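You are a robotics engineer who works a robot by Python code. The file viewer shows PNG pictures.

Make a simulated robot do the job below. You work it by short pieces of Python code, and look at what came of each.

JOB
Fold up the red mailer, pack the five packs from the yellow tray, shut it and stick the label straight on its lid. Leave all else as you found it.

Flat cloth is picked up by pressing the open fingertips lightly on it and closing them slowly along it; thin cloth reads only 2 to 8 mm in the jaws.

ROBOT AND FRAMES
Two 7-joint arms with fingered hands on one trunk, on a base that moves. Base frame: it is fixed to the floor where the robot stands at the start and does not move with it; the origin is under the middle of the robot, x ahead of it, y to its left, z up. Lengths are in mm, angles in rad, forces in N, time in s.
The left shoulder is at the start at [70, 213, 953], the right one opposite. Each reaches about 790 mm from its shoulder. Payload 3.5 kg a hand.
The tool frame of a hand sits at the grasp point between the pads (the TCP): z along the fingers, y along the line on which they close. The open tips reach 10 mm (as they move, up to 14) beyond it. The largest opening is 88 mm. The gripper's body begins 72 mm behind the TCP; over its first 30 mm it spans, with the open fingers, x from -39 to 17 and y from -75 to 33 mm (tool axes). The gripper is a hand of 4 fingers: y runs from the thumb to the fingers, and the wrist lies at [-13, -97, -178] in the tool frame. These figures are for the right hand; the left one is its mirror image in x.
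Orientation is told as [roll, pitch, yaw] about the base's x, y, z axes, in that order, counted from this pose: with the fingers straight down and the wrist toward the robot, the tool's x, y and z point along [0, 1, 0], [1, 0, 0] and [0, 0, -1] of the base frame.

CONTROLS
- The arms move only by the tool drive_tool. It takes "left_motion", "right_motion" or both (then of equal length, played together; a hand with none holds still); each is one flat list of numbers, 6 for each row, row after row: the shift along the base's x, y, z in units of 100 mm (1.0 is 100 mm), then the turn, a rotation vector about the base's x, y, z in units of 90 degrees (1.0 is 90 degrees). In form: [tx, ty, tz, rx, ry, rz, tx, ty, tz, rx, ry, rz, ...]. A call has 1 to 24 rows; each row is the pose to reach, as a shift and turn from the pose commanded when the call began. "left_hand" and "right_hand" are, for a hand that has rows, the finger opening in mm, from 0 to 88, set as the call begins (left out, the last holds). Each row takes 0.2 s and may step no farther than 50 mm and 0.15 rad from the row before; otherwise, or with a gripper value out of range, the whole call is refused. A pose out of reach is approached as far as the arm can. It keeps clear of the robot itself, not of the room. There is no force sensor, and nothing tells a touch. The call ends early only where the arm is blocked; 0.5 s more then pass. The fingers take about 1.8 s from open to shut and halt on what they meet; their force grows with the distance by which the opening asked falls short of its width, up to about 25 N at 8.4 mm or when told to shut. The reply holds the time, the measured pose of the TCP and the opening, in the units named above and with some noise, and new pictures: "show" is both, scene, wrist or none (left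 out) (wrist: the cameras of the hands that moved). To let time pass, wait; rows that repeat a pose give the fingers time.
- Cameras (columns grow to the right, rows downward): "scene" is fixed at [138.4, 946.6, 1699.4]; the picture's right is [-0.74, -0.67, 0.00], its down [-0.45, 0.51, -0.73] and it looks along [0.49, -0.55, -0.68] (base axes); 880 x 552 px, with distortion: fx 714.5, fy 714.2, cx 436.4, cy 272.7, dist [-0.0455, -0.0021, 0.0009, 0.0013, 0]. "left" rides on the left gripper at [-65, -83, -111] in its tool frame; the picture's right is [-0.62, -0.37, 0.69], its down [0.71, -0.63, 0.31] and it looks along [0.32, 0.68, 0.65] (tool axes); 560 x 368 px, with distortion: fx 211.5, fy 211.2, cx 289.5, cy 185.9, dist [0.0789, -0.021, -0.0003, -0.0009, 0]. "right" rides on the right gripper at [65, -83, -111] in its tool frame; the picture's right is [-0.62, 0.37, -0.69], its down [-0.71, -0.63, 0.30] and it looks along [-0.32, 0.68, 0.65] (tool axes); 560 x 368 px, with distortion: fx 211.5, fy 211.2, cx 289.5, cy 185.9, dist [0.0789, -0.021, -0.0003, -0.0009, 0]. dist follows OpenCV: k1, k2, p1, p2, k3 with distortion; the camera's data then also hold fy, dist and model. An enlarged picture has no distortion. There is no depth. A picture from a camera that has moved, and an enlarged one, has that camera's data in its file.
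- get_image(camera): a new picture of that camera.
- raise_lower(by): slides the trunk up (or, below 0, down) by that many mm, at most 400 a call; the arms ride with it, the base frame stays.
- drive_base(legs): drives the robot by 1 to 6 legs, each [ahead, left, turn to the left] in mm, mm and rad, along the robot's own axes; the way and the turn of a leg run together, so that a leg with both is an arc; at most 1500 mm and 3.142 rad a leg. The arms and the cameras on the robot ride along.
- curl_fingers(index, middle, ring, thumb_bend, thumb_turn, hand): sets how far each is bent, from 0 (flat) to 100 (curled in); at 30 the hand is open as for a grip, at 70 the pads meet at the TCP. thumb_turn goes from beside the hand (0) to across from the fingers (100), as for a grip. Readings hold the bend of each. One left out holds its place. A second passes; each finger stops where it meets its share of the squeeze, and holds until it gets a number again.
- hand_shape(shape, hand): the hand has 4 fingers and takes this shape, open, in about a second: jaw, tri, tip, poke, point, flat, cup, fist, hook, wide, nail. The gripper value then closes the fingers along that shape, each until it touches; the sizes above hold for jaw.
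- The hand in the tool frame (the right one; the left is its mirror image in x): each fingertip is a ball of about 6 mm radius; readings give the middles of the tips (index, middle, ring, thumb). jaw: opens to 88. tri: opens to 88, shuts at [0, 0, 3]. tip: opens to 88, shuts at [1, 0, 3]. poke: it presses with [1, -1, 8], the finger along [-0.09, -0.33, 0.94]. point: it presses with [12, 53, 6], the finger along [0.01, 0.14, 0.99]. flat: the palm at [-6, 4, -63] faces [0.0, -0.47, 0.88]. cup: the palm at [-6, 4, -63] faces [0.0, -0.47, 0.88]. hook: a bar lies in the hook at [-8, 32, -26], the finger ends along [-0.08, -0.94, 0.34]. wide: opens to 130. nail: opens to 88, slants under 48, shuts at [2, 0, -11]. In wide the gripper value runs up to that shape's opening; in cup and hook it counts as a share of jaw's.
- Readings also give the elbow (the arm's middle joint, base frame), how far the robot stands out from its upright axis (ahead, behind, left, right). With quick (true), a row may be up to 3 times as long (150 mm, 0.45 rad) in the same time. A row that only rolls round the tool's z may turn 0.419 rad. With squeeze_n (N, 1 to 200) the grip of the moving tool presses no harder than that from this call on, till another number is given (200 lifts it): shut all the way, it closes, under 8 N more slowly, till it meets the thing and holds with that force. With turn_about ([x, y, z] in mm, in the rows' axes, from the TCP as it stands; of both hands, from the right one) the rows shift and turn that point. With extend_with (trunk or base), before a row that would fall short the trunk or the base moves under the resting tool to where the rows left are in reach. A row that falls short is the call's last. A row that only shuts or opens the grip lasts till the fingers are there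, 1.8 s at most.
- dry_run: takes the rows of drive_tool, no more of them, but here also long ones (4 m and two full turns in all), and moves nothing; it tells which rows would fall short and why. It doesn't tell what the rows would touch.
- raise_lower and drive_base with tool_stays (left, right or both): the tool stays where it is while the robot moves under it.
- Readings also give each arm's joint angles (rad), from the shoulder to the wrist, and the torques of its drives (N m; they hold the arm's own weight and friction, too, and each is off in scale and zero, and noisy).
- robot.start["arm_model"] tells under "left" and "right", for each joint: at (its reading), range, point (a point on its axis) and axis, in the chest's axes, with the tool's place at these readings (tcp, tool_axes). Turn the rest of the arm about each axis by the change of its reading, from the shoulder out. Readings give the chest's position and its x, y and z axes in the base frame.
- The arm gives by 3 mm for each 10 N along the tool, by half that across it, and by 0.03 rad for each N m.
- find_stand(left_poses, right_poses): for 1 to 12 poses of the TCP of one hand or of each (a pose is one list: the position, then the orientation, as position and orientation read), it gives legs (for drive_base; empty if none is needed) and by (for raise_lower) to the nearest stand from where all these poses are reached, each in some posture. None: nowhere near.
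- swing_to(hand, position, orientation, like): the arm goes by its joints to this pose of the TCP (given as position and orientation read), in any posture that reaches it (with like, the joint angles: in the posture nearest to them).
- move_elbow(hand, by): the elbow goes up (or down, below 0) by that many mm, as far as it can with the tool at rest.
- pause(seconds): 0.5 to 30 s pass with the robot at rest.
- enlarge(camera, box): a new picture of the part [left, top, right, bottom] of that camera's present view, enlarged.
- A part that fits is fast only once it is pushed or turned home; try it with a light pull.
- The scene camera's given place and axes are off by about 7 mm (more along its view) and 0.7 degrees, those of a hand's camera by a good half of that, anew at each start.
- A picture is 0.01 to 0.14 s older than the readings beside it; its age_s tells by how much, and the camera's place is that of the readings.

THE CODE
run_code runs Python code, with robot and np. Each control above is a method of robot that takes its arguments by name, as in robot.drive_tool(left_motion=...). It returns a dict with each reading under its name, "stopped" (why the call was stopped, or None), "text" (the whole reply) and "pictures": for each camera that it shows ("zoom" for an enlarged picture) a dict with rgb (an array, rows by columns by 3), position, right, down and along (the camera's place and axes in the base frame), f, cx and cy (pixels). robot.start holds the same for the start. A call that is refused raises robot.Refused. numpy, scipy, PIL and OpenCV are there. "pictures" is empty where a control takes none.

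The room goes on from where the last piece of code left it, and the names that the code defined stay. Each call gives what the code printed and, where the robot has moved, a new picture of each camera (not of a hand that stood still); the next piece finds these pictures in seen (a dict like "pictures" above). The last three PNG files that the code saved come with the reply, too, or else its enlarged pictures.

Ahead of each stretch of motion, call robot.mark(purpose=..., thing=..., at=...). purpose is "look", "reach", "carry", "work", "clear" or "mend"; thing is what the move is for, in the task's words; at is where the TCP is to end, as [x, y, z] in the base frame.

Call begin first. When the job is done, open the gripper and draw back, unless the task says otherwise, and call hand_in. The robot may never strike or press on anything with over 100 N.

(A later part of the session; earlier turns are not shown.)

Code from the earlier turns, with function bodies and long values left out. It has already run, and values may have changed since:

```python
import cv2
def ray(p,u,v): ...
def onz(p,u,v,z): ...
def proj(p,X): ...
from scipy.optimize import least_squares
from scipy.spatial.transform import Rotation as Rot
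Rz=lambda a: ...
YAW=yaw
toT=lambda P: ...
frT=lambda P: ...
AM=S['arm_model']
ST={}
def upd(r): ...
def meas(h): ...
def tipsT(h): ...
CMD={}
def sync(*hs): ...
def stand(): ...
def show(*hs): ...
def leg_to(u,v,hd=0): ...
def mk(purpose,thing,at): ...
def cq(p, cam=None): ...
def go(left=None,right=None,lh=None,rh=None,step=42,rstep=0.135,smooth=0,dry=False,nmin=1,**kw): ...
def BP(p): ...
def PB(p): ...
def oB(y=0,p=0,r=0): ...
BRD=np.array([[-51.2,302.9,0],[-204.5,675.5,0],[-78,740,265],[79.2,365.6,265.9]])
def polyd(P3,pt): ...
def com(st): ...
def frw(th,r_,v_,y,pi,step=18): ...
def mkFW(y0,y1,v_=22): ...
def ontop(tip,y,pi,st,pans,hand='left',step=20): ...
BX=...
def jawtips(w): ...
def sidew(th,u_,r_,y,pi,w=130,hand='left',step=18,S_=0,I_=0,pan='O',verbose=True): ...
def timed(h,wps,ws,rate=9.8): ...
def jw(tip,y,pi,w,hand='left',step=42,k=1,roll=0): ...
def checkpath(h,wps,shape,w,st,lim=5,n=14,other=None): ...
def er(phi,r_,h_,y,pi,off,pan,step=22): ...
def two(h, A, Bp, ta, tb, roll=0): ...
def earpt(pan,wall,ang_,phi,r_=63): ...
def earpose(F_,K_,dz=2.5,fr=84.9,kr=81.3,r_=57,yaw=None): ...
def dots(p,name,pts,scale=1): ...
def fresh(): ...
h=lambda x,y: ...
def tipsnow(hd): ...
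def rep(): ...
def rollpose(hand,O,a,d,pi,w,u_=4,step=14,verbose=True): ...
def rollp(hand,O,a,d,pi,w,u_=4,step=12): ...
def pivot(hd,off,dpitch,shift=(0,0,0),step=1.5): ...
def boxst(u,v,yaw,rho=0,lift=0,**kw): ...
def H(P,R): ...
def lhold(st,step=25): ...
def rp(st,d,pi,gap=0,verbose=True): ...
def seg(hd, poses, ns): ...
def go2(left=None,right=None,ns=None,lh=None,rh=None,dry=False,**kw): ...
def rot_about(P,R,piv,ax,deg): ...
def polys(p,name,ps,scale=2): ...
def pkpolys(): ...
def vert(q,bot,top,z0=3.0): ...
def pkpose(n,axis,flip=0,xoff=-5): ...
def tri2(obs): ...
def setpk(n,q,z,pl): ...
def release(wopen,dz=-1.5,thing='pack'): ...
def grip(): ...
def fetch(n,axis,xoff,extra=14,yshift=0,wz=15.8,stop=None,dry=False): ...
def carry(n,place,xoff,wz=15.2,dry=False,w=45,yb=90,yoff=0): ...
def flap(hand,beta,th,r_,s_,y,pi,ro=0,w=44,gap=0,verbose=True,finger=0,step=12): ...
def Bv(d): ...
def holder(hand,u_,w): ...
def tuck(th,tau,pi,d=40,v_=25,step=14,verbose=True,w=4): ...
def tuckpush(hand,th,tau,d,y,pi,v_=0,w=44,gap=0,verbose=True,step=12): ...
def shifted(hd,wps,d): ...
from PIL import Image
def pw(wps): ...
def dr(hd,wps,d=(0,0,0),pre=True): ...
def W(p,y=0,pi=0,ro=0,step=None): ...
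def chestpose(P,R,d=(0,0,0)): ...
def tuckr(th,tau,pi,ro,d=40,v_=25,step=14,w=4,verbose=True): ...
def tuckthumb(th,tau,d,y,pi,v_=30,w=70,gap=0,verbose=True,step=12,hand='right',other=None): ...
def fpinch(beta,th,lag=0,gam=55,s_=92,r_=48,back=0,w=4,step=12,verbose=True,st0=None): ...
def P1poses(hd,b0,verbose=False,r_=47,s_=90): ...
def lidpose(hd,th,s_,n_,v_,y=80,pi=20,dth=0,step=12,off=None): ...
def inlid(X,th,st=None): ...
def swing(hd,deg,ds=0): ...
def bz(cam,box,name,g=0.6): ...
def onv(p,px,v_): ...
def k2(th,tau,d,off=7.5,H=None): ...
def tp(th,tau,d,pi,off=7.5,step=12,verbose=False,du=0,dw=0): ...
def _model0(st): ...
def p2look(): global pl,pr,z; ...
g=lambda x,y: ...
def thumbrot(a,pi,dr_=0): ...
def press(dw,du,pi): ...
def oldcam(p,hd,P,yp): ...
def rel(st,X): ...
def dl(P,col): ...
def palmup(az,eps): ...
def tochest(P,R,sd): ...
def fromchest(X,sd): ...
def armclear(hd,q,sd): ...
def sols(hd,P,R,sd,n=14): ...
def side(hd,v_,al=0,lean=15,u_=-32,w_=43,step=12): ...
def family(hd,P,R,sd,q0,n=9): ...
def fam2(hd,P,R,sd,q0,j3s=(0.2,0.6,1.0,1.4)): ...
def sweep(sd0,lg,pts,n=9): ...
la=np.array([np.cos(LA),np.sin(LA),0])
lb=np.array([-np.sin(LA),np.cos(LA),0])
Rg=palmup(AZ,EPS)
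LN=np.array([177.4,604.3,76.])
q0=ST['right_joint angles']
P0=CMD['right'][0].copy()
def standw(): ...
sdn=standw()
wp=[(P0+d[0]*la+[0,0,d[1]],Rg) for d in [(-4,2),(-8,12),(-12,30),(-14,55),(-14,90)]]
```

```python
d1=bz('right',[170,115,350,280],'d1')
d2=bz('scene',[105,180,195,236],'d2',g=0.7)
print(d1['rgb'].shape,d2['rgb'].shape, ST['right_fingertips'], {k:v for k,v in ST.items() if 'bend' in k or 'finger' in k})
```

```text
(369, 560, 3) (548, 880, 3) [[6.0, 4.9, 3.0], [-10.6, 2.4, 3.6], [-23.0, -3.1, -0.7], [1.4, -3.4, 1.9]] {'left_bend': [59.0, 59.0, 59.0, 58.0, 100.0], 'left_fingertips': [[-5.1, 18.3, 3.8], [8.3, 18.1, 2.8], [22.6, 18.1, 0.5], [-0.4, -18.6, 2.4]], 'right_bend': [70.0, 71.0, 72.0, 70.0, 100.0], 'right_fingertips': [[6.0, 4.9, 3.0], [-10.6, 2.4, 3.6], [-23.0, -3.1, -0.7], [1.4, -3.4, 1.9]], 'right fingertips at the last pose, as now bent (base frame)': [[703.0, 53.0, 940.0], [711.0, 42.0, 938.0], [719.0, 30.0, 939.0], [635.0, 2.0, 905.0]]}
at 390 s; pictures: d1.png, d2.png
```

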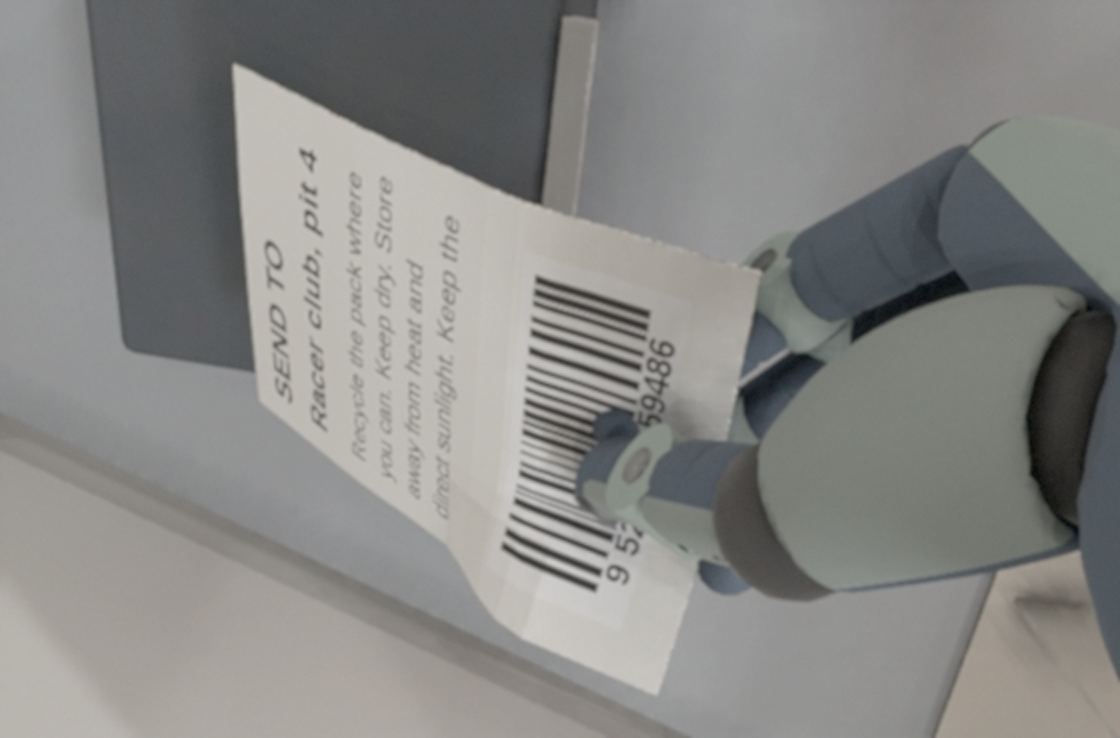

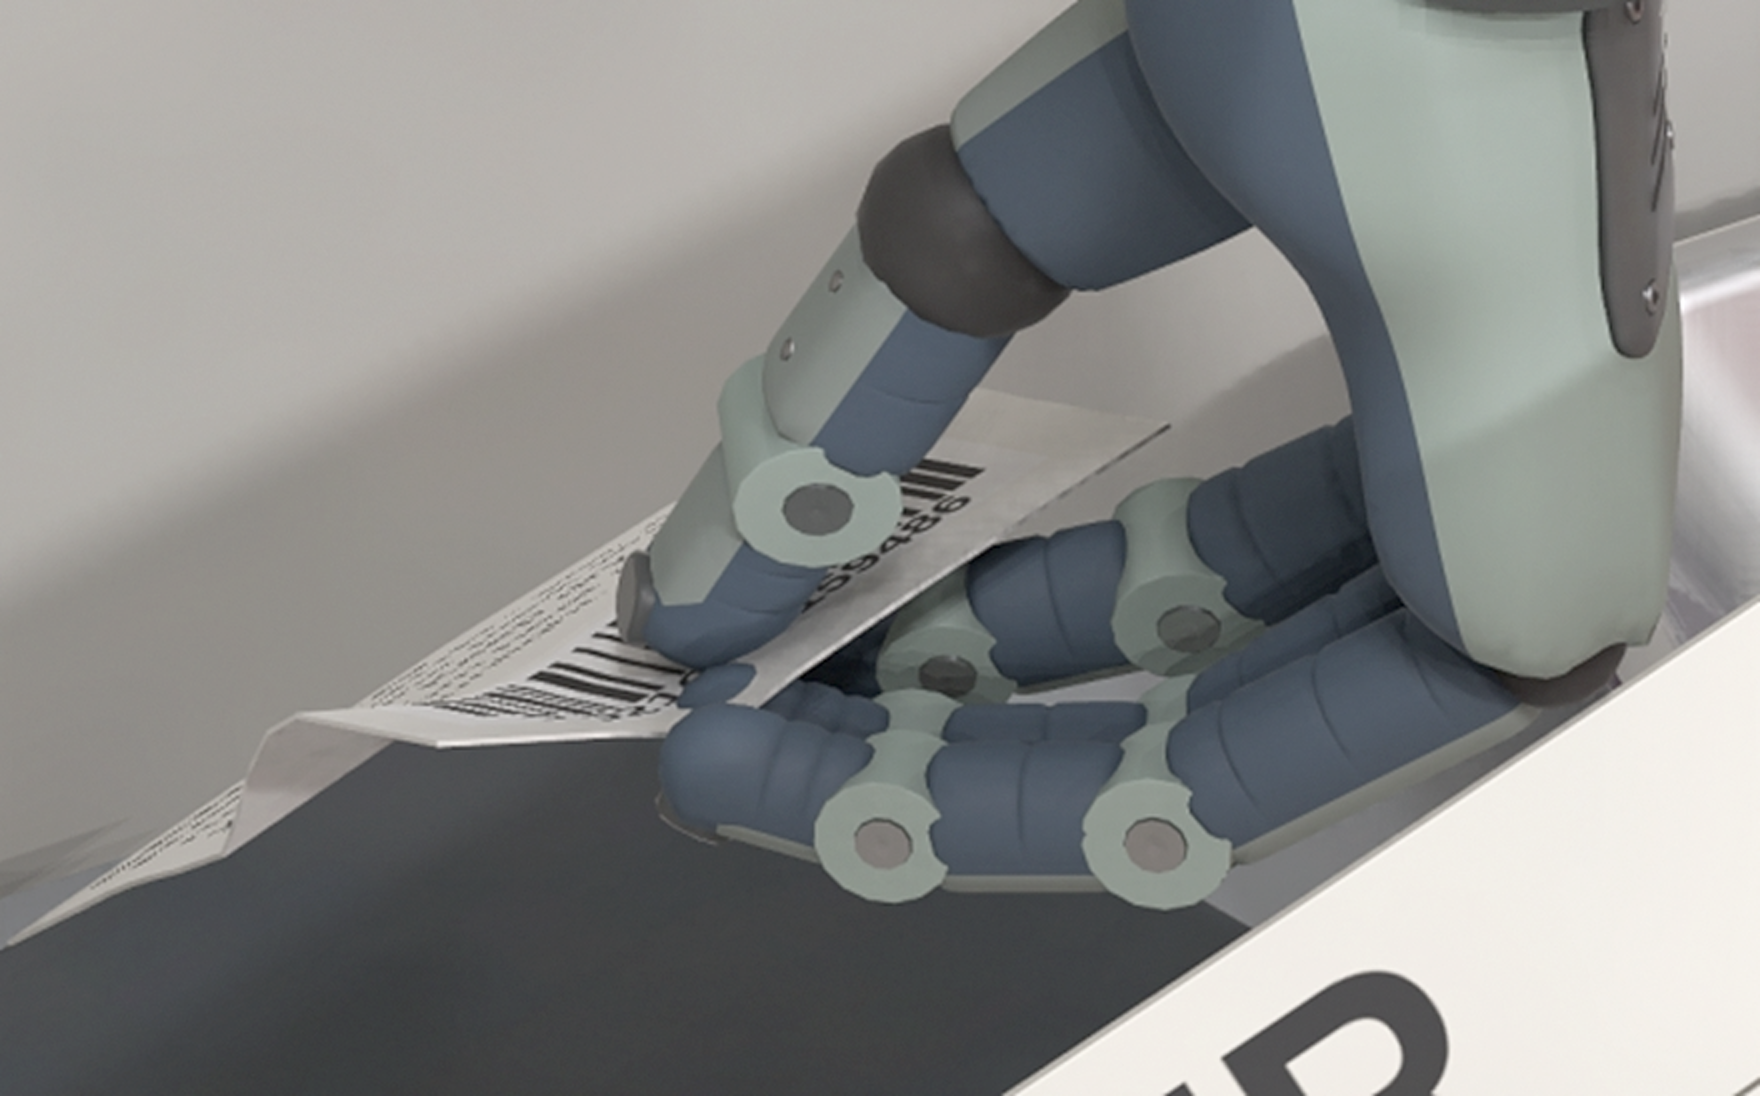

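```python
def tri3(obs,shift=None):
    A=np.zeros((3,3));b=np.zeros(3);rays=[]
    for p,px in obs:
        q=cq(p); X=onz(q,*px,q['position'][2]-100); o=q['position'].copy(); d=X-o; d/=np.linalg.norm(d)
        if shift is not None and p['cam']=='scene': o=o+shift
        M=np.eye(3)-np.outer(d,d); A+=M; b+=M@o; rays.append((M,o))
    X=np.linalg.solve(A,b); return X,[round(float(np.linalg.norm(M@(X-o))),1) for M,o in rays]
T_=tipsT('right'); q2=cq(d2); q1=cq(d1)
print('tips in scene',((proj(q2,T_)+.5)*2-.5).round(0).tolist()); print('tips in hand',((proj(q1,T_)+.5)*2-.5).round(0).tolist())
# ring tip centre is seen at about (722,765), thumb (705,610)
o,dv=ray(q2,*h(722,765)); X=T_[2]; sh=(X-o)-dv*((X-o)@dv)/(dv@dv); print('shift',sh)
ob={'NR':((757,269),(1170,427)),'NL':((657,694),(440,745)),'FL':((258,402),(8,943)),'L1':((524,637),(300,714)),'L2':((448,545),(228,853))}
Lc={}
for k,(a,b) in ob.items():
    X,e=tri3([(d1,h(*a)),(d2,h(*b))],sh); Lc[k]=X; print(k,X.round(1),e)
print(np.linalg.norm(Lc['NR']-Lc['NL']),np.linalg.norm(Lc['NL']-Lc['L1']),np.linalg.norm(Lc['L1']-Lc['L2']),np.linalg.norm(Lc['L2']-Lc['FL']))
```

```text
tips in scene [[803.0, 647.0], [761.0, 745.0], [742.0, 769.0], [743.0, 612.0]]
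tips in hand [[614.0, 403.0], [669.0, 483.0], [721.0, 552.0], [615.0, 458.0]]
shift [-0.6 -1.5 -0.7]
NR [181.3 564.6 175.3] [0.4, 0.4]
NL [156.1 632.9 185. ] [0.1, 0.1]
FL [242.7 671.4 118.8] [0.2, 0.2]
L1 [177.8 641.8 177.5] [0.1, 0.1]
L2 [194.1 651.6 154.7] [0.0, 0.0]
73.39925272885681 24.62071275154919 29.684488633159393 63.555522197593035
at 390 s; pictures: none, as the robot has not moved
```

```python
def loc(X): return np.array([(X-LN)@la,(X-LN)@lb,X[2]]).round(1)
for k in Lc: print(k,loc(Lc[k]))
print('tips',[loc(x).tolist() for x in T_])
for z in range(100,160,5):
    X=onz(q1,*h(234,64),z); print(z,loc(X),'width',round(np.linalg.norm(X-Lc['FL']),1),'to NR',round(np.linalg.norm(X-Lc['NR']),1),'scene px',((proj(q2,X-sh)[0]+.5)*2-.5).round(0))
for z in range(145,175,5):
    X=onz(q1,*h(490,185),z); print('R2',z,loc(X),'width',round(np.linalg.norm(X-Lc['L2']),1),'scene px',((proj(q2,X-sh)[0]+.5)*2-.5).round(0))
```

```text
NR [-11.5 -38.2 175.3]
NL [ -8.8  34.5 185. ]
FL [ 85.9  37.2 118.8]
L1 [ 14.7  34.5 177.5]
L2 [ 33.5  37.3 154.7]
tips [[5.9, -5.4, 163.7], [-5.2, 7.0, 165.7], [-15.4, 14.3, 172.4], [4.2, -0.4, 171.7]]
100 [ 96.4 -32.5 100. ] width 73.0 to NR 131.7 scene px [622. 679.]
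105 [ 94.  -33.9 105. ] width 72.9 to NR 126.9 scene px [634. 641.]
110 [ 91.6 -35.4 110. ] width 73.3 to NR 122.1 scene px [646. 602.]
115 [ 89.2 -36.8 115. ] width 74.1 to NR 117.4 scene px [658. 563.]
120 [ 86.8 -38.2 120. ] width 75.4 to NR 112.8 scene px [671. 523.]
125 [ 84.4 -39.6 125. ] width 77.1 to NR 108.3 scene px [683. 484.]
130 [ 82. -41. 130.] width 79.1 to NR 103.9 scene px [695. 444.]
135 [ 79.6 -42.5 135. ] width 81.5 to NR 99.7 scene px [708. 404.]
140 [ 77.2 -43.9 140. ] width 84.3 to NR 95.6 scene px [720. 364.]
145 [ 74.8 -45.3 145. ] width 87.3 to NR 91.7 scene px [733. 323.]
150 [ 72.3 -46.7 150. ] width 90.6 to NR 88.0 scene px [746. 283.]
155 [ 69.9 -48.2 155. ] width 94.1 to NR 84.5 scene px [758. 242.]
R2 145 [ 32.5 -32.3 145. ] width 70.3 scene px [901. 550.]
R2 150 [ 31.5 -34.1 150. ] width 71.6 scene px [908. 502.]
R2 155 [ 30.5 -36.  155. ] width 73.3 scene px [916. 453.]
R2 160 [ 29.4 -37.8 160. ] width 75.4 scene px [924. 405.]
R2 165 [ 28.4 -39.7 165. ] width 77.8 scene px [932. 355.]
R2 170 [ 27.4 -41.5 170. ] width 80.5 scene px [940. 306.]
at 390 s; pictures: none, as the robot has not moved
```

```python
Pm_,Rm_=meas('right')
Lc['FR']=onz(q1,*h(234,64),121)
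LT={k:Rm_.T@(v-Pm_) for k,v in Lc.items()}   # label points in the tool frame
# finger joints in the tool frame, from the scene zoom (side faces at given tool x)
def onx(px,x):
    o,dv=ray(q2,*h(*px)); o=Rm_.T@(o+sh-Pm_); dv=Rm_.T@dv; return o+dv*(x-o[0])/dv[0]
for n,px,x in [('ringDIP',(885,845),-30),('ringPIP',(1160,845),-31),('ringMCP',(1560,660),-24),('idxDIP',(948,677),-1),('idxPIP',(1188,628),-1)]:
    X=onx(px,x); print(n,X.round(1),'height rel TCP',(Rm_@X)[2].round(1))
print('idxDIP tri',Rm_.T@(tri3([(d1,h(765,262)),(d2,h(948,677))],sh)[0]-Pm_))
C=np.array([175,400,215.]); RC=palmup(95,25)
print([(o[0].round(2).tolist(),round(o[1],2),round(o[2])) for o in fam2('right',C,RC,sdn,q0,j3s=(0.3,0.55,0.8))])
print(dr('right',[(np.array([182,540,200.]),palmup(76,25)),(np.array([182,470,212.]),palmup(85,25)),(C,RC)]))
lg=leg_to(-460,-30,5); print(lg)
pts=[tochest(x,np.eye(3),sdn)[0] for x in [C,C+RC@LT['FR'],C+RC@LT['FL'],meas('left')[0]]]
sweep(sdn,lg,pts)
sp=np.array([-460,-30,5,436.9])
qL=ST['left_joint angles']; print(qL)
for u in (42,-35):
  for y in (-62,-75,-90):
    print(u,y,[(o[0].round(2).tolist(),round(o[1],2)) for o in fam2('left',BP([u,0,82]),oB(y),sp,qL,j3s=(qL[2]-.3,qL[2],qL[2]+.3))])
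print([(o[0].round(2).tolist(),round(o[1],2)) for o in fam2('right',BP([-32,0,97]),palmup(54,25),sp,q0,j3s=(0.3,0.6,1.0,1.4))])
```

```text
ringDIP [-30.    7.6 -10. ] height rel TCP -2.8
ringPIP [-31.   20.2 -29.4] height rel TCP -5.9
ringMCP [-24.   27.3 -66.5] height rel TCP 3.5
idxDIP [-1.  12.1 -9.9] height rel TCP -6.7
idxPIP [ -1.   19.4 -30.3] height rel TCP -4.7
idxDIP tri [  6.6  22.  -13.7]
[]
every row is in reach
[-136.39447900705295, 142.73818199918756, -1.5930904774980077]
[-283.  -17.   96.] leg 344 [([175.0, 400.0, 215.0], 114), ([259.0, 438.0, 166.0], 218), ([203.0, 489.0, 164.0], 190), ([-443.0, 374.0, 223.0], 401)] column [-271. -131.]
[-301.  -34.   85.] leg 367 [([231.0, 284.0, 215.0], 180), ([321.0, 305.0, 166.0], 268), ([276.0, 366.0, 164.0], 221), ([-380.0, 381.0, 223.0], 347)] column [-311. -148.]
[-322.  -47.   73.] leg 389 [([262.0, 159.0, 215.0], 281), ([355.0, 162.0, 166.0], 357), ([323.0, 230.0, 164.0], 296), ([-317.0, 375.0, 223.0], 298)] column [-354. -157.]
[-345.  -56.   62.] leg 409 [([269.0, 30.0, 215.0], 387), ([360.0, 15.0, 166.0], 459), ([342.0, 88.0, 164.0], 394), ([-256.0, 357.0, 223.0], 255)] column [-398. -158.]
[-369.  -60.   51.] leg 427 [([249.0, -97.0, 215.0], 491), ([336.0, -130.0, 166.0], 562), ([333.0, -55.0, 164.0], 497), ([-201.0, 327.0, 223.0], 220)] column [-442. -149.]
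[-393.  -60.   39.] leg 441 [([205.0, -218.0, 215.0], 589), ([284.0, -268.0, 166.0], 660), ([296.0, -193.0, 164.0], 597), ([-152.0, 287.0, 223.0], 194)] column [-483. -133.]
[-417.  -54.   28.] leg 452 [([138.0, -328.0, 215.0], 678), ([205.0, -392.0, 166.0], 751), ([232.0, -321.0, 164.0], 691), ([-112.0, 237.0, 223.0], 183)] column [-519. -108.]
[-440.  -44.   16.] leg 460 [([51.0, -422.0, 215.0], 759), ([103.0, -499.0, 166.0], 832), ([143.0, -434.0, 164.0], 776), ([-83.0, 181.0, 223.0], 202)] column [-550.  -77.]
[-460.  -30.    5.] leg 464 [([-54.0, -497.0, 215.0], 828), ([-17.0, -583.0, 166.0], 902), ([35.0, -528.0, 164.0], 851), ([-65.0, 121.0, 223.0], 245)] column [-575.  -40.]
[2.183, 0.874, 0.888, 2.306, 0.581, 0.094, -1.175]
42 -62 [([1.86, -0.18, 0.59, 1.59, 0.05, 0.16, -0.83], np.float64(0.22)), ([1.69, 0.01, 0.89, 1.58, 0.32, 0.2, -1.08], np.float64(0.41)), ([1.5, 0.13, 1.19, 1.56, 0.56, 0.28, -1.31], np.float64(0.53))]
42 -75 [([1.83, -0.14, 0.59, 1.52, -0.03, -0.01, -1.07], np.float64(0.26)), ([1.67, 0.03, 0.89, 1.51, 0.27, 0.01, -1.32], np.float64(0.43)), ([1.49, 0.13, 1.19, 1.48, 0.53, 0.08, -1.54], np.float64(0.53))]
42 -90 [([1.78, -0.13, 0.59, 1.4, -0.08, -0.25, -1.31], np.float64(0.27)), ([1.65, 0.01, 0.89, 1.39, 0.25, -0.23, -1.55], np.float64(0.41)), ([1.49, 0.1, 1.19, 1.36, 0.54, -0.16, -1.78], np.float64(0.5))]
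-35 -62 [([1.96, -0.28, 0.59, 1.86, 0.05, 0.4, -0.68], np.float64(0.12)), ([1.73, -0.02, 0.89, 1.85, 0.36, 0.44, -0.94], np.float64(0.38)), ([1.48, 0.14, 1.19, 1.83, 0.61, 0.51, -1.16], np.float64(0.54))]
-35 -75 [([1.91, -0.2, 0.59, 1.8, -0.04, 0.24, -0.99], np.float64(0.2)), ([1.71, 0.03, 0.89, 1.8, 0.28, 0.26, -1.22], np.float64(0.43)), ([1.48, 0.17, 1.19, 1.78, 0.55, 0.32, -1.42], np.float64(0.57))]
-35 -90 [([1.88, -0.16, 0.59, 1.72, -0.1, 0.01, -1.25], np.float64(0.25)), ([1.7, 0.04, 0.89, 1.71, 0.24, 0.03, -1.47], np.float64(0.44)), ([1.49, 0.16, 1.19, 1.69, 0.54, 0.08, -1.67], np.float64(0.56))]
[([3.41, 3.37, 0.3, 2.2, 2.89, 0.94, 1.82], np.float64(-1.42)), ([1.82, 0.72, 0.6, 2.33, 0.31, 0.56, 1.86], np.float64(0.18)), ([1.54, 0.91, 1.0, 2.33, 0.61, 0.58, 1.79], np.float64(0.19)), ([1.23, 0.99, 1.4, 2.32, 0.82, 0.6, 1.75], np.float64(0.19))]
at 390 s; pictures: scene
```

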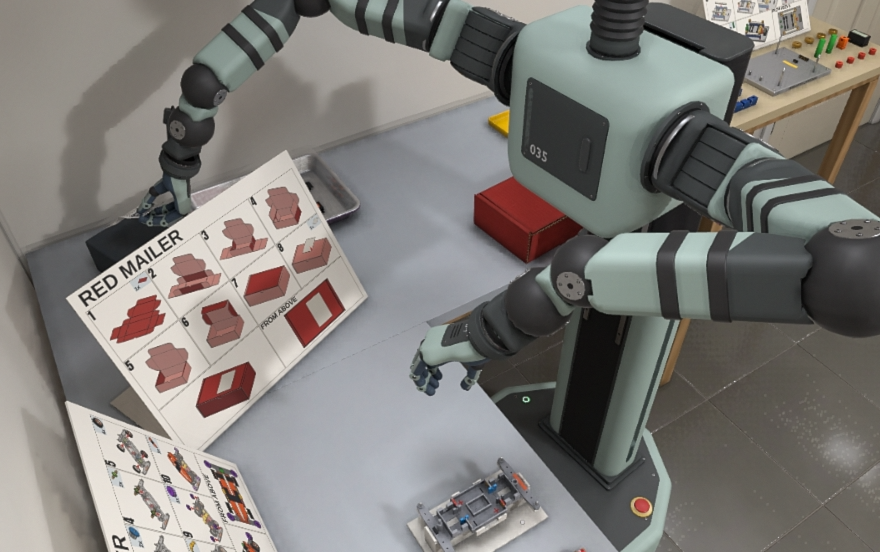

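```python
qg=[1.54,0.91,1.0,2.33,0.61,0.58,1.79]
for sp in ([-490,-30,5,436.9],[-500,-20,0,436.9],[-490,-10,8,436.9],[-510,-30,5,436.9]):
    sp=np.array(sp); print(sp)
    for P in (BP([-32,0,100]),BP([-26,0,145]),BP([-75,-15,100]),BP([-90,-120,200])):
        print('  R',[(round(o[0][3],2),round(float(o[1]),2)) for o in fam2('right',P,palmup(54,25),sp,qg,j3s=(0.6,1.0,1.4))])
    for P in (BP([42,0,80]),BP([-35,0,80])):
        print('  L',[(round(o[0][3],2),round(float(o[1]),2)) for o in fam2('left',P,oB(-85),sp,qL,j3s=(0.6,0.9,1.2))])
print([(o[0].round(2).tolist(),round(o[1],2),round(o[2])) for o in fam2('right',C,RC,sdn,[1.5,1,0.8,1.6,0.5,0,2.2],j3s=(0.3,0.55,0.8,1.1,1.4))])
print([(o[0].round(2).tolist(),round(o[1],2),round(o[2])) for o in fam2('right',C,palmup(80,25),sdn,[1.5,1,0.8,1.6,0.5,0,2.2],j3s=(0.3,0.55,0.8,1.1,1.4))])
print(np.array(AM['right']['range']).T)
```

```text
[-490.   -30.     5.   436.9]
  R [(np.float64(2.25), 0.27), (np.float64(2.24), 0.28), (np.float64(2.23), 0.28)]
  R [(np.float64(2.31), 0.2), (np.float64(2.31), 0.21), (np.float64(2.3), 0.21)]
  R [(np.float64(2.38), 0.13), (np.float64(2.38), 0.14), (np.float64(2.37), 0.14)]
  R [(np.float64(2.52), -0.01), (np.float64(2.52), -0.01), (np.float64(2.52), -0.01)]
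  L [(np.float64(1.28), 0.27), (np.float64(1.27), 0.39), (np.float64(1.23), 0.46)]
  L [(np.float64(1.63), 0.26), (np.float64(1.62), 0.44), (np.float64(1.6), 0.55)]
[-500.   -20.     0.   436.9]
  R [(np.float64(2.15), 0.36), (np.float64(2.14), 0.37), (np.float64(2.13), 0.38)]
  R [(np.float64(2.22), 0.3), (np.float64(2.21), 0.31), (np.float64(2.19), 0.32)]
  R [(np.float64(2.29), 0.22), (np.float64(2.29), 0.22), (np.float64(2.28), 0.23)]
  R [(np.float64(2.42), 0.1), (np.float64(2.42), 0.1), (np.float64(2.41), 0.1)]
  L [(np.float64(1.32), 0.35), (np.float64(1.31), 0.48), (np.float64(1.27), 0.55)]
  L [(np.float64(1.65), 0.34), (np.float64(1.65), 0.52), (np.float64(1.62), 0.63)]
[-490.   -10.     8.   436.9]
  R [(np.float64(2.29), 0.23), (np.float64(2.28), 0.23), (np.float64(2.28), 0.24)]
  R [(np.float64(2.36), 0.15), (np.float64(2.35), 0.16), (np.float64(2.35), 0.16)]
  R [(np.float64(2.41), 0.1), (np.float64(2.41), 0.1), (np.float64(2.41), 0.1)]
  R [(np.float64(2.52), -0.1), (np.float64(2.52), -0.0), (np.float64(2.52), -0.0)]
  L [(np.float64(1.16), 0.14), (np.float64(1.14), 0.25), (np.float64(1.09), 0.32)]
  L [(np.float64(1.52), 0.13), (np.float64(1.52), 0.3), (np.float64(1.49), 0.41)]
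[-510.   -30.     5.   436.9]
  R [(np.float64(2.18), 0.33), (np.float64(2.17), 0.34), (np.float64(2.16), 0.35)]
  R [(np.float64(2.24), 0.27), (np.float64(2.23), 0.28), (np.float64(2.22), 0.29)]
  R [(np.float64(2.32), 0.19), (np.float64(2.31), 0.2), (np.float64(2.31), 0.2)]
  R [(np.float64(2.45), 0.06), (np.float64(2.45), 0.06), (np.float64(2.45), 0.06)]
  L [(np.float64(1.16), 0.25), (np.float64(1.15), 0.36), (np.float64(1.1), 0.42)]
  L [(np.float64(1.54), 0.26), (np.float64(1.54), 0.42), (np.float64(1.51), 0.53)]
[([2.44, 2.02, 1.1, 2.06, 1.54, 0.21, 1.66], np.float64(-0.08), 122), ([1.88, 1.95, 1.4, 2.09, 1.25, 0.12, 1.71], np.float64(0.21), 122)]
[([2.33, 1.94, 1.1, 2.17, 1.49, 0.33, 2.07], np.float64(-0.03), 104), ([1.86, 1.89, 1.4, 2.18, 1.29, 0.27, 2.1], np.float64(0.17), 104)]
[[-1.2 -0.4 -2.6  0.  -1.5 -2.  -3. ]
 [ 3.   2.6  2.6  2.5  1.5  2.   3. ]]
at 390 s; pictures: none, as the robot has not moved
```

```python
C=np.array([174,475,185.]); RC=palmup(84,25)
for P,az in (([178,560,178],74),([176,515,183],79),(C,84)):
    print(P,[(o[0].round(2).tolist(),round(float(o[1]),2),round(o[2])) for o in fam2('right',np.array(P,float),palmup(az,25),sdn,[1.8,1.3,0.8,1.7,0.8,0.1,2.2],j3s=(0.55,0.8,1.1,1.4))])
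    R_=palmup(az,25); print('   hand body to board',[round(polyd(BRD,np.array(P)+R_@np.array(x))) for x in ([-39,33,-72],[-39,-75,-100],[-13,-60,-140],[-13,-97,-178])])
lg=leg_to(-500,-20,0); print(lg)
pts=[tochest(x,np.eye(3),sdn)[0] for x in [C,C+RC@LT['FR'],meas('left')[0]]]
sweep(sdn,lg,pts)
print(dr('right',[(np.array([178,560,178.]),palmup(74,25)),(C,RC)]))
```

```text
[178, 560, 178] [([2.2, 1.19, 0.55, 1.6, 0.78, 0.12, 2.31], 0.68, 63), ([2.05, 1.26, 0.8, 1.58, 0.88, 0.17, 2.25], 0.58, 63), ([1.84, 1.3, 1.1, 1.57, 0.97, 0.22, 2.19], 0.5, 63), ([1.61, 1.32, 1.4, 1.56, 1.03, 0.27, 2.14], 0.43, 63)]
   hand body to board [117, 101, 96, 110]
[176, 515, 183] [([2.39, 1.44, 0.55, 1.78, 0.94, 0.22, 2.13], 0.53, 58), ([2.18, 1.47, 0.8, 1.77, 0.98, 0.24, 2.11], 0.48, 58), ([1.91, 1.49, 1.1, 1.76, 1.02, 0.25, 2.09], 0.45, 58), ([1.63, 1.5, 1.4, 1.76, 1.04, 0.27, 2.07], 0.42, 58)]
   hand body to board [101, 86, 85, 106]
[174. 475. 185.] [([2.65, 1.74, 0.55, 1.88, 1.21, 0.32, 1.91], 0.26, 60), ([2.32, 1.68, 0.8, 1.9, 1.12, 0.28, 1.95], 0.34, 60), ([1.98, 1.66, 1.1, 1.9, 1.07, 0.26, 1.97], 0.39, 60), ([1.65, 1.65, 1.4, 1.91, 1.04, 0.25, 1.98], 0.42, 60)]
   hand body to board [89, 73, 79, 108]
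[-165.99016451897992, 179.50312360301888, -1.6803569400977243]
[-283.  -17.   96.] leg 344 [([174.0, 475.0, 185.0], 152), ([264.0, 497.0, 136.0], 256), ([-443.0, 374.0, 223.0], 401)] column [-271. -131.]
[-306.  -37.   84.] leg 373 [([244.0, 348.0, 185.0], 185), ([337.0, 350.0, 136.0], 289), ([-380.0, 378.0, 223.0], 349)] column [-317. -152.]
[-332.  -53.   72.] leg 400 [([286.0, 209.0, 185.0], 271), ([377.0, 192.0, 136.0], 368), ([-318.0, 369.0, 223.0], 301)] column [-367. -163.]
[-361.  -63.   60.] leg 424 [([299.0, 65.0, 185.0], 379), ([384.0, 29.0, 136.0], 469), ([-259.0, 347.0, 223.0], 261)] column [-418. -163.]
[-391.  -67.   48.] leg 445 [([280.0, -79.0, 185.0], 489), ([357.0, -132.0, 136.0], 576), ([-206.0, 313.0, 223.0], 229)] column [-468. -152.]
[-421.  -64.   36.] leg 462 [([233.0, -216.0, 185.0], 594), ([296.0, -284.0, 136.0], 679), ([-161.0, 269.0, 223.0], 207)] column [-514. -132.]
[-450.  -55.   24.] leg 475 [([157.0, -340.0, 185.0], 691), ([206.0, -419.0, 136.0], 774), ([-127.0, 216.0, 223.0], 205)] column [-555. -102.]
[-477.  -40.   12.] leg 484 [([58.0, -446.0, 185.0], 777), ([88.0, -533.0, 136.0], 859), ([-104.0, 158.0, 223.0], 231)] column [-590.  -64.]
[-500.  -20.    0.] leg 488 [([-61.0, -528.0, 185.0], 852), ([-50.0, -620.0, 136.0], 933), ([-94.0, 96.0, 223.0], 277)] column [-615.  -20.]
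every row is in reach
at 390 s; pictures: scene
```

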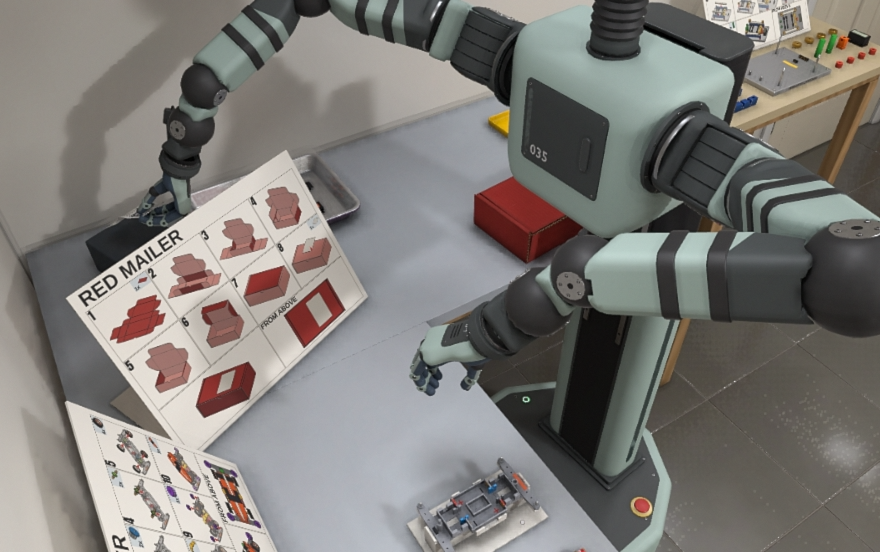

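```python
p=robot.start['pictures']['scene']; p['cam']='scene'; q=cq(p)
Image.fromarray(cv2.resize(p['rgb'][0:300,440:880],None,fx=3,fy=3,interpolation=cv2.INTER_CUBIC)).save('s0.png')
for px in [(740,124),(879,68),(745,105),(770,95),(712,48),(800,42),(690,190)]:
    print(px,[onz(q,*px,z).round(0).tolist() for z in (0,)])
def legs2(wps):
    out=[]; x,y,a=ST['robot x, y, heading']
    for u,v,hd in wps:
        t=frT([u,v,0]); d=(Rz(-a)@(t-[x,y,0]))[:2]; th=YAW+np.radians(hd)-a
        V=np.array([[np.sin(th),-(1-np.cos(th))],[1-np.cos(th),np.sin(th)]])/th; d=np.linalg.solve(V,d)
        out.append([float(d[0]),float(d[1]),float(th)]); x,y,a=t[0],t[1],a+th
    return out
lgs=legs2([(-435,-50,50),(-500,-20,0)]); print(lgs)
sweep(sdn,lgs[0],pts,n=6); sweep(np.array([-435,-50,50,436.9]),lgs[1],pts,n=5)
```

```text
(740, 124) [[-10.0, -736.0, 0.0]]
(879, 68) [[-14.0, -1298.0, 0.0]]
(745, 105) [[45.0, -818.0, 0.0]]
(770, 95) [[45.0, -914.0, 0.0]]
(712, 48) [[312.0, -990.0, 0.0]]
(800, 42) [[205.0, -1241.0, 0.0]]
(690, 190) [[-135.0, -433.0, 0.0]]
[[-78.06889973078462, 139.23996311339116, -0.8076923141005594], [-47.731678826423675, 56.43313029092996, -0.8726646259971648]]
[-283.  -17.   96.] leg 344 [([174.0, 475.0, 185.0], 152), ([264.0, 497.0, 136.0], 256), ([-443.0, 374.0, 223.0], 401)] column [-271. -131.]
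[-311.  -33.   87.] leg 372 [([220.0, 379.0, 185.0], 163), ([312.0, 385.0, 136.0], 267), ([-405.0, 379.0, 223.0], 369)] column [-317. -148.]
[-340.  -45.   78.] leg 397 [([249.0, 276.0, 185.0], 208), ([342.0, 268.0, 136.0], 308), ([-367.0, 377.0, 223.0], 339)] column [-365. -157.]
[-371.  -52.   69.] leg 421 [([262.0, 170.0, 185.0], 278), ([352.0, 147.0, 136.0], 370), ([-330.0, 369.0, 223.0], 311)] column [-414. -159.]
[-403.  -53.   59.] leg 442 [([258.0, 64.0, 185.0], 355), ([343.0, 27.0, 136.0], 443), ([-295.0, 355.0, 223.0], 287)] column [-462. -152.]
[-435.  -50.   50.] leg 461 [([236.0, -41.0, 185.0], 434), ([314.0, -91.0, 136.0], 519), ([-263.0, 335.0, 223.0], 267)] column [-509. -138.]
[-435.  -50.   50.] leg 461 [([236.0, -41.0, 185.0], 434), ([314.0, -91.0, 136.0], 519), ([-263.0, 335.0, 223.0], 267)] column [-509. -138.]
[-453.  -48.   38.] leg 472 [([204.0, -184.0, 185.0], 554), ([269.0, -250.0, 136.0], 638), ([-202.0, 291.0, 223.0], 233)] column [-545. -118.]
[-471.  -42.   25.] leg 480 [([142.0, -318.0, 185.0], 665), ([191.0, -396.0, 136.0], 748), ([-152.0, 234.0, 223.0], 213)] column [-575.  -91.]
[-487.  -33.   13.] leg 486 [([52.0, -434.0, 185.0], 765), ([83.0, -521.0, 136.0], 846), ([-115.0, 168.0, 223.0], 229)] column [-599.  -58.]
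[-500.  -20.    0.] leg 488 [([-61.0, -528.0, 185.0], 852), ([-50.0, -620.0, 136.0], 933), ([-94.0, 96.0, 223.0], 277)] column [-615.  -20.]
at 390 s; pictures: s0.png
```

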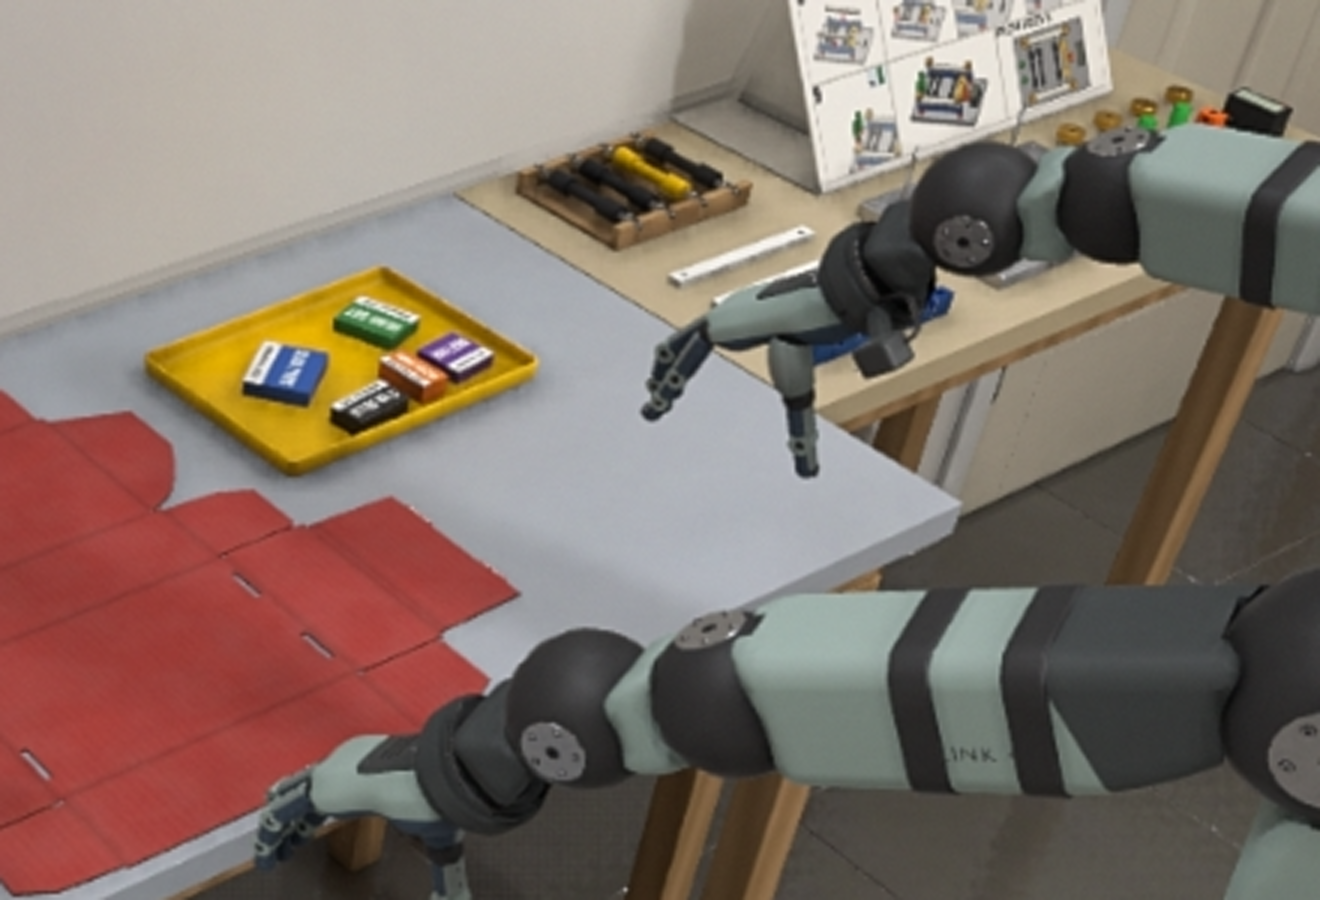

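```python
mk('carry','label',C)
go(right=[(np.array([178,560,178.]),palmup(74,25)),(C,RC)],step=30,smooth=1)
show('right'); print(ST['right_joint angles'])
sd_=standw(); print('clear',armclear('right',ST['right_joint angles'],sd_)[0])
assert armclear('right',ST['right_joint angles'],sd_)[0]>30
mk('carry','label',BP([-26,0,150]))
r=upd(robot.drive_base(legs=legs2([(-435,-50,50),(-500,-20,0)])))
sync(); print(standw()); show()
print(ST['right_joint angles'],ST['left_joint angles'])
```

```text
right P [173.3 475.4 187. ] ypr [-96.  -64.8  -0.2] err [-0.7  0.4  2. ] rot [-0.2  0.1  0.1] w 0.0 elbow [205.3 108.6 394.5]
   tips [[179.3, 475.4, 181.3], [162.9, 478.7, 183.3], [150.9, 478.7, 189.0], [173.2, 479.5, 190.9]] tq [6.78, -11.52, 5.79, 0.07, -0.65, 0.12, 0.12]
[2.588, 1.737, 0.625, 1.876, 1.211, 0.298, 1.901]
clear 66.56949994188804
[-503.7  -18.8   -0.   435.5]
left P [-100.7   89.8  224.3] ypr [-54.6   0.1  -0.1] err [0. 0. 0.] rot [0. 0. 0.] w 23.6 elbow [-258.5  402.3  538.6]
   tips [[-94.2, 71.9, 220.5], [-83.4, 79.8, 221.5], [-71.8, 88.1, 223.8], [-111.7, 104.7, 221.9]] tq [8.96, -1.6, 5.23, -1.27, -0.54, 0.38, 0.03]
right P [ -65.9 -535.1  187.7] ypr [167.6 -64.7  -0.3] err [0. 0. 0.] rot [0. 0. 0.] w 0.0 elbow [-433.5 -527.3  397.9]
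   tips [[-66.9, -539.7, 182.3], [-62.2, -527.5, 185.1], [-60.0, -512.5, 190.7], [-61.8, -536.0, 190.3]] tq [6.56, -11.02, 6.47, 0.24, -0.51, 0.29, 0.1]
[2.588, 1.738, 0.625, 1.874, 1.211, 0.298, 1.901] [2.185, 0.873, 0.89, 2.302, 0.583, 0.089, -1.173]
at 397 s; pictures: scene, right, left
```

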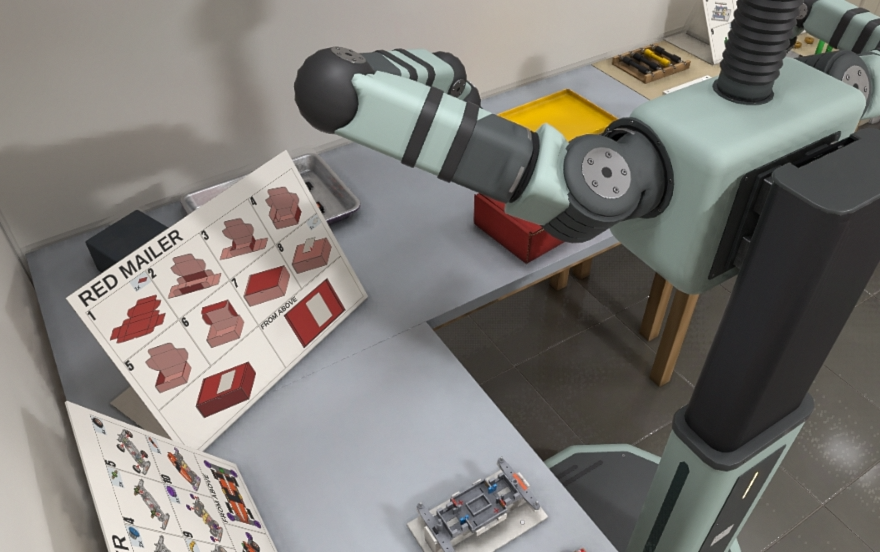

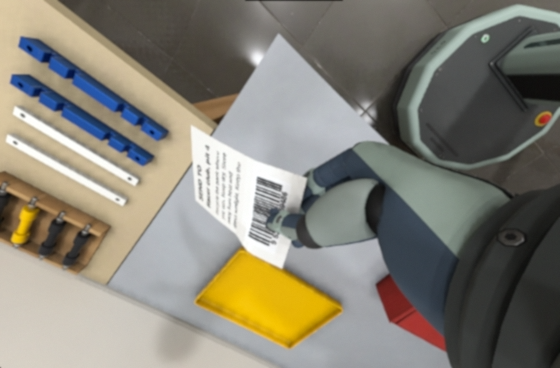

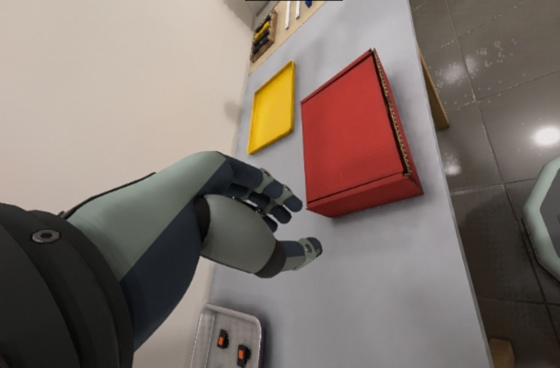

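```python
e1=bz('left',[230,35,510,225],'e1')
e2=bz('right',[170,115,350,280],'e2')
q=cq(e1)
for n,b in {'hingeL':(77,109.5,78),'hingeR':(77,-109.5,78),'frontL':(-72,109.5,74.5),'frontR':(-72,-109.5,74.5)}.items():
    print(n,((proj(q,BP(b))[0]+.5)*2-.5).round(0))
```

```text
hingeL [310. 653.]
hingeR [291. 272.]
frontL [677. 530.]
frontR [555.  90.]
at 397 s; pictures: e1.png, e2.png
```

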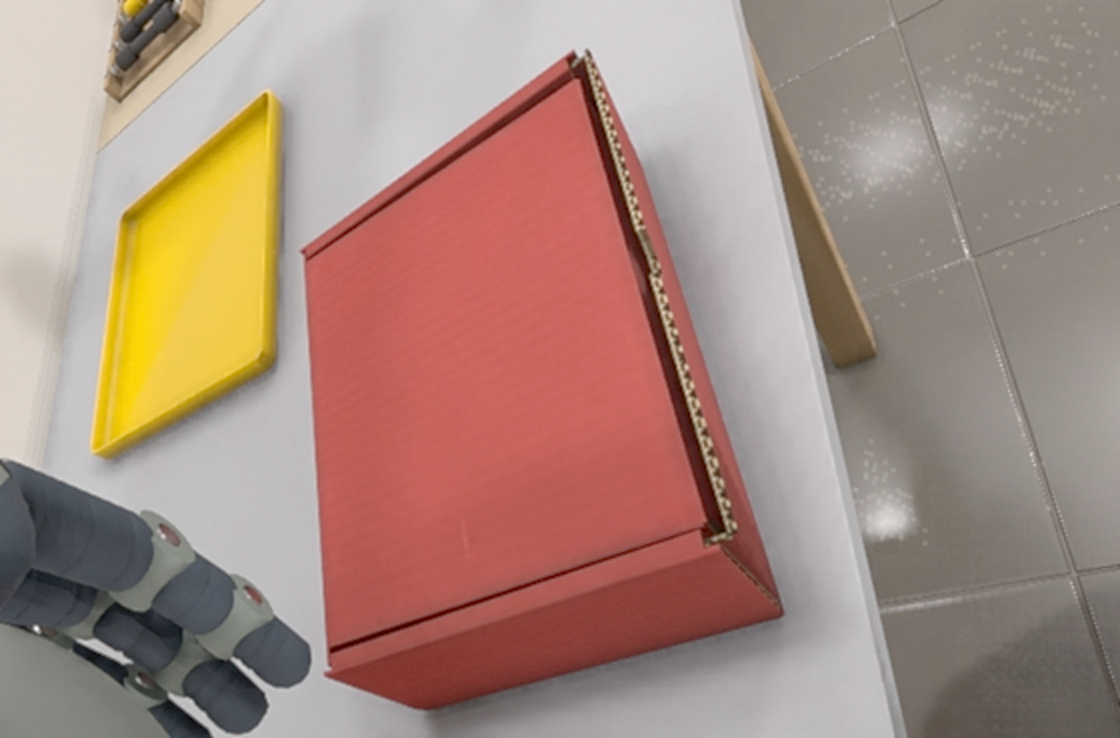

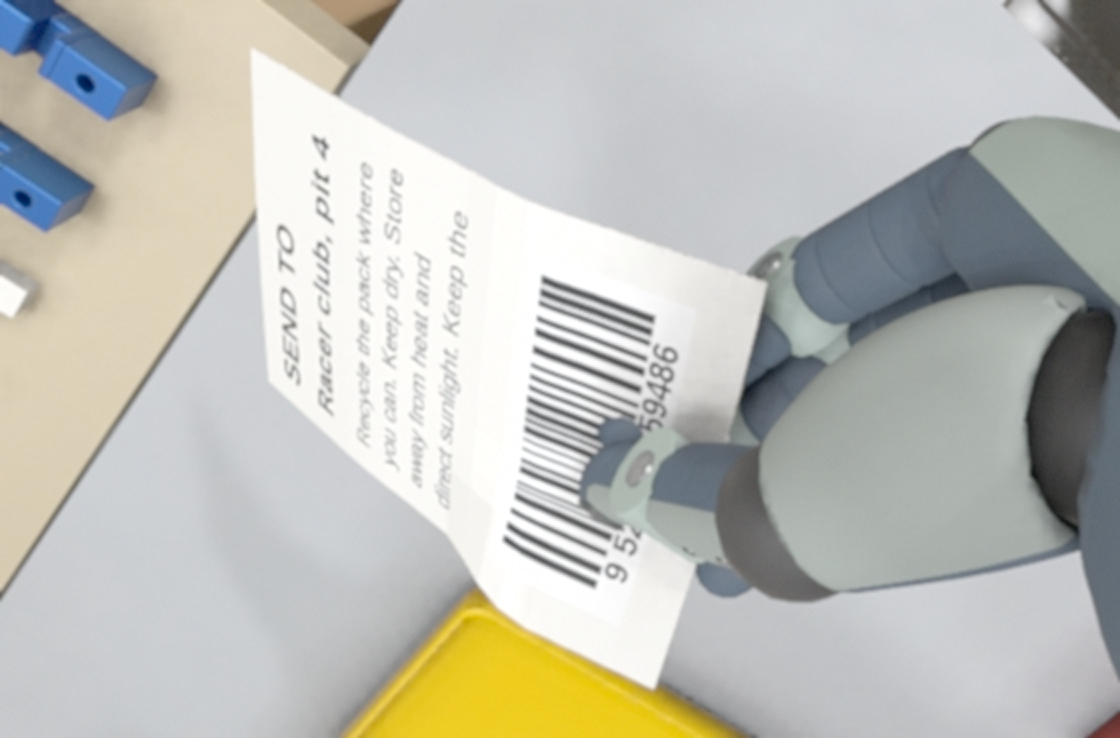

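```python
ob={'hL':((331,647),78),'hR':((307,257),78),'fL':((706,525),74.5),'fR':((577,78),74.5),'bL':((329,676),78),'bR':((302,250),78),'wL':((734,533),75.3),'wR':((590,52),75.3),'botFL':((783,613),0),'botBL':((428,709),0)}
Xs={k:onz(q,*h(*a),z) for k,(a,z) in ob.items()}
for k,v in Xs.items(): print(k,v.round(1),PB(v).round(1))
ang=lambda a,b:np.degrees(np.arctan2(*(Xs[a]-Xs[b])[[1,0]]))
print('yaw',ang('hL','fL'),ang('hR','fR'),ang('hL','hR')-90,ang('fL','fR')-90,ang('wL','wR')-90,ang('botBL','botFL'))
cen=np.mean([Xs[k] for k in('hL','hR','fL','fR')],0); print(cen,PB(cen))
# label: chain with fixed lengths
def labelfit(p,px,hd='right',verbose=True):
    q=cq(p); P,R=meas(hd); o=q['position']
    D={k:(onz(q,*h(*v),o[2]-100)-o) for k,v in px.items()}; D={k:v/np.linalg.norm(v) for k,v in D.items()}
    ks=list(px); x0=np.array([np.linalg.norm(P+R@LT[k]-o) for k in ks])
    def f(x):
        X={k:o+D[k]*d for k,d in zip(ks,x)}; n=np.linalg.norm
        a=X['FL']-X['FR']; b=(X['FL']+X['FR'])/2-(P+R@LT['pin'])
        return np.r_[n(a)-75.7,(n(b)-LT['len'])*2,(a@b/n(a)-LT['skew'])*0.5,(x-x0)*0.02]
    s=least_squares(f,x0); return {k:o+D[k]*d for k,d in zip(ks,s.x)}
LT['pin']=Rm_.T@(np.array(LN+4.5*la-1.5*lb)*[1,1,0]+[0,0,167.5]-Pm_)
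a_=LT['FL']-LT['FR']; b_=(LT['FL']+LT['FR'])/2-LT['pin']; LT['len']=np.linalg.norm(b_); LT['skew']=a_@b_/np.linalg.norm(a_); print(LT['len'],LT['skew'])
X=labelfit(e2,{'FR':(252,48),'FL':(269,381)})
P,R=meas('right')
for k in X: 
    t=R.T@(X[k]-P); print(k,'tool',t.round(1),'was',LT[k].round(1),'at placing orientation',(Rz(np.radians(-6.4))@palmup(54,25)@t).round(1))
```

```text
hL [11.1 12.3 78. ] [ 65.9 110.   78. ]
hR [  35.4 -208.1   78. ] [  65.5 -111.8   78. ]
fL [-134.3   -2.7   74.5] [-80.3 111.2  74.5]
fR [-111.  -220.    74.5] [ -81.4 -107.3   74.5]
bL [11.7 24.6 78. ] [ 67.8 122.1  78. ]
bR [  39.3 -215.2   78. ] [  68.5 -119.3   78. ]
wL [-141.7    2.4   75.3] [-87.1 117.1  75.3]
wR [-117.8 -229.    75.3] [ -89.1 -115.5   75.3]
botFL [-136.1    3.8    0. ] [-81.3 117.9   0. ]
botBL [14.9 21.   0. ] [ 70.7 118.1   0. ]
yaw 5.922721656296357 4.653259306621604 6.305717442367509 6.1118672391675375 5.916419384505176 6.478163351110812
[ -49.7 -104.6   76.2] [-7.6  0.5 76.2]
94.4893371521005 1.8049059738414592
FR tool [88.5 34.9 43.6] was [87.4 31.  48.5] at placing orientation [ 82.1 -41.4 -50. ]
FL tool [38.7 16.2 97.6] was [35.9  9.3 99.6] at placing orientation [ 83.6  34.1 -55.9]
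at 397 s; pictures: none, as the robot has not moved
```

```python
BX['u'],BX['v'],BX['yaw']=-49.7+0.0,-104.6,6.1    # B origin is now the lid's centre
Rp=palmup(54,25)
Ph=BP([-27,3,150])
wr=[(np.array([-62,-400,182.]),palmup(10,25)),(np.array([-66,-240,172.]),palmup(38,25)),(Ph+[0,-25,12],palmup(52,25)),(Ph,Rp)]
wl=[(BP([58,75,150]),oB(-85))]
go(left=wl,right=wr,step=32,smooth=1,dry=True)
sp=standw()
for w_ in wr: print([(o[0].round(2).tolist(),round(float(o[1]),2)) for o in fam2('right',w_[0],w_[1],sp,[2.0,1.3,0.7,2.1,0.8,0.4,1.8],j3s=(0.6,1.0))])
```

```text
Traceback (most recent call last):
  File "code301", line 6, in <module>
    go(left=wl,right=wr,step=32,smooth=1,dry=True)
    ~~^^^^^^^^^^^^^^^^^^^^^^^^^^^^^^^^^^^^^^^^^^^^
  File "code20", line 29, in go
    pls={h:plan(h,w,step,rstep) for h,w in(('left',left),('right',right)) if w}
           ~~~~^^^^^^^^^^^^^^^^
  File "code20", line 16, in plan
    T.append(T[-1]+max(np.linalg.norm(P-Ps[-1])/s,ang(R,Rs[-1])/rstep,1e-3));Ps.append(P);Rs.append(R)
                                                  ~~~^^^^^^^^^^
  File "code300", line 4, in <lambda>
    ang=lambda a,b:np.degrees(np.arctan2(*(Xs[a]-Xs[b])[[1,0]]))
                                           ~~^^^
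TypeError: unhashable type: 'numpy.ndarray'
at 397 s; pictures: none, as the robot has not moved
```

```python
ang=lambda A,B:float(np.linalg.norm(Rot.from_matrix(A@B.T).as_rotvec()))
go(left=wl,right=wr,step=32,smooth=1,dry=True)
sp=standw()
for w_ in wr: print([(o[0].round(2).tolist(),round(float(o[1]),2)) for o in fam2('right',w_[0],w_[1],sp,[2.0,1.3,0.7,2.1,0.8,0.4,1.8],j3s=(0.6,1.0))])
```

```text
14 rows: every row is in reach
[([2.42, 1.57, 0.6, 2.15, 1.01, 0.24, 1.91], 0.36), ([2.02, 1.57, 1.0, 2.15, 1.01, 0.24, 1.9], 0.36)]
[([2.19, 1.12, 0.6, 2.28, 0.64, 0.21, 1.87], 0.23), ([1.9, 1.23, 1.0, 2.28, 0.83, 0.23, 1.84], 0.24)]
[([2.1, 0.69, 0.6, 2.28, 0.41, 0.25, 1.97], 0.23), ([1.84, 0.88, 1.0, 2.27, 0.72, 0.28, 1.9], 0.24)]
[([2.06, 0.57, 0.6, 2.24, 0.35, 0.28, 1.99], 0.27), ([1.79, 0.78, 1.0, 2.23, 0.69, 0.31, 1.91], 0.28)]
at 397 s; pictures: scene
```

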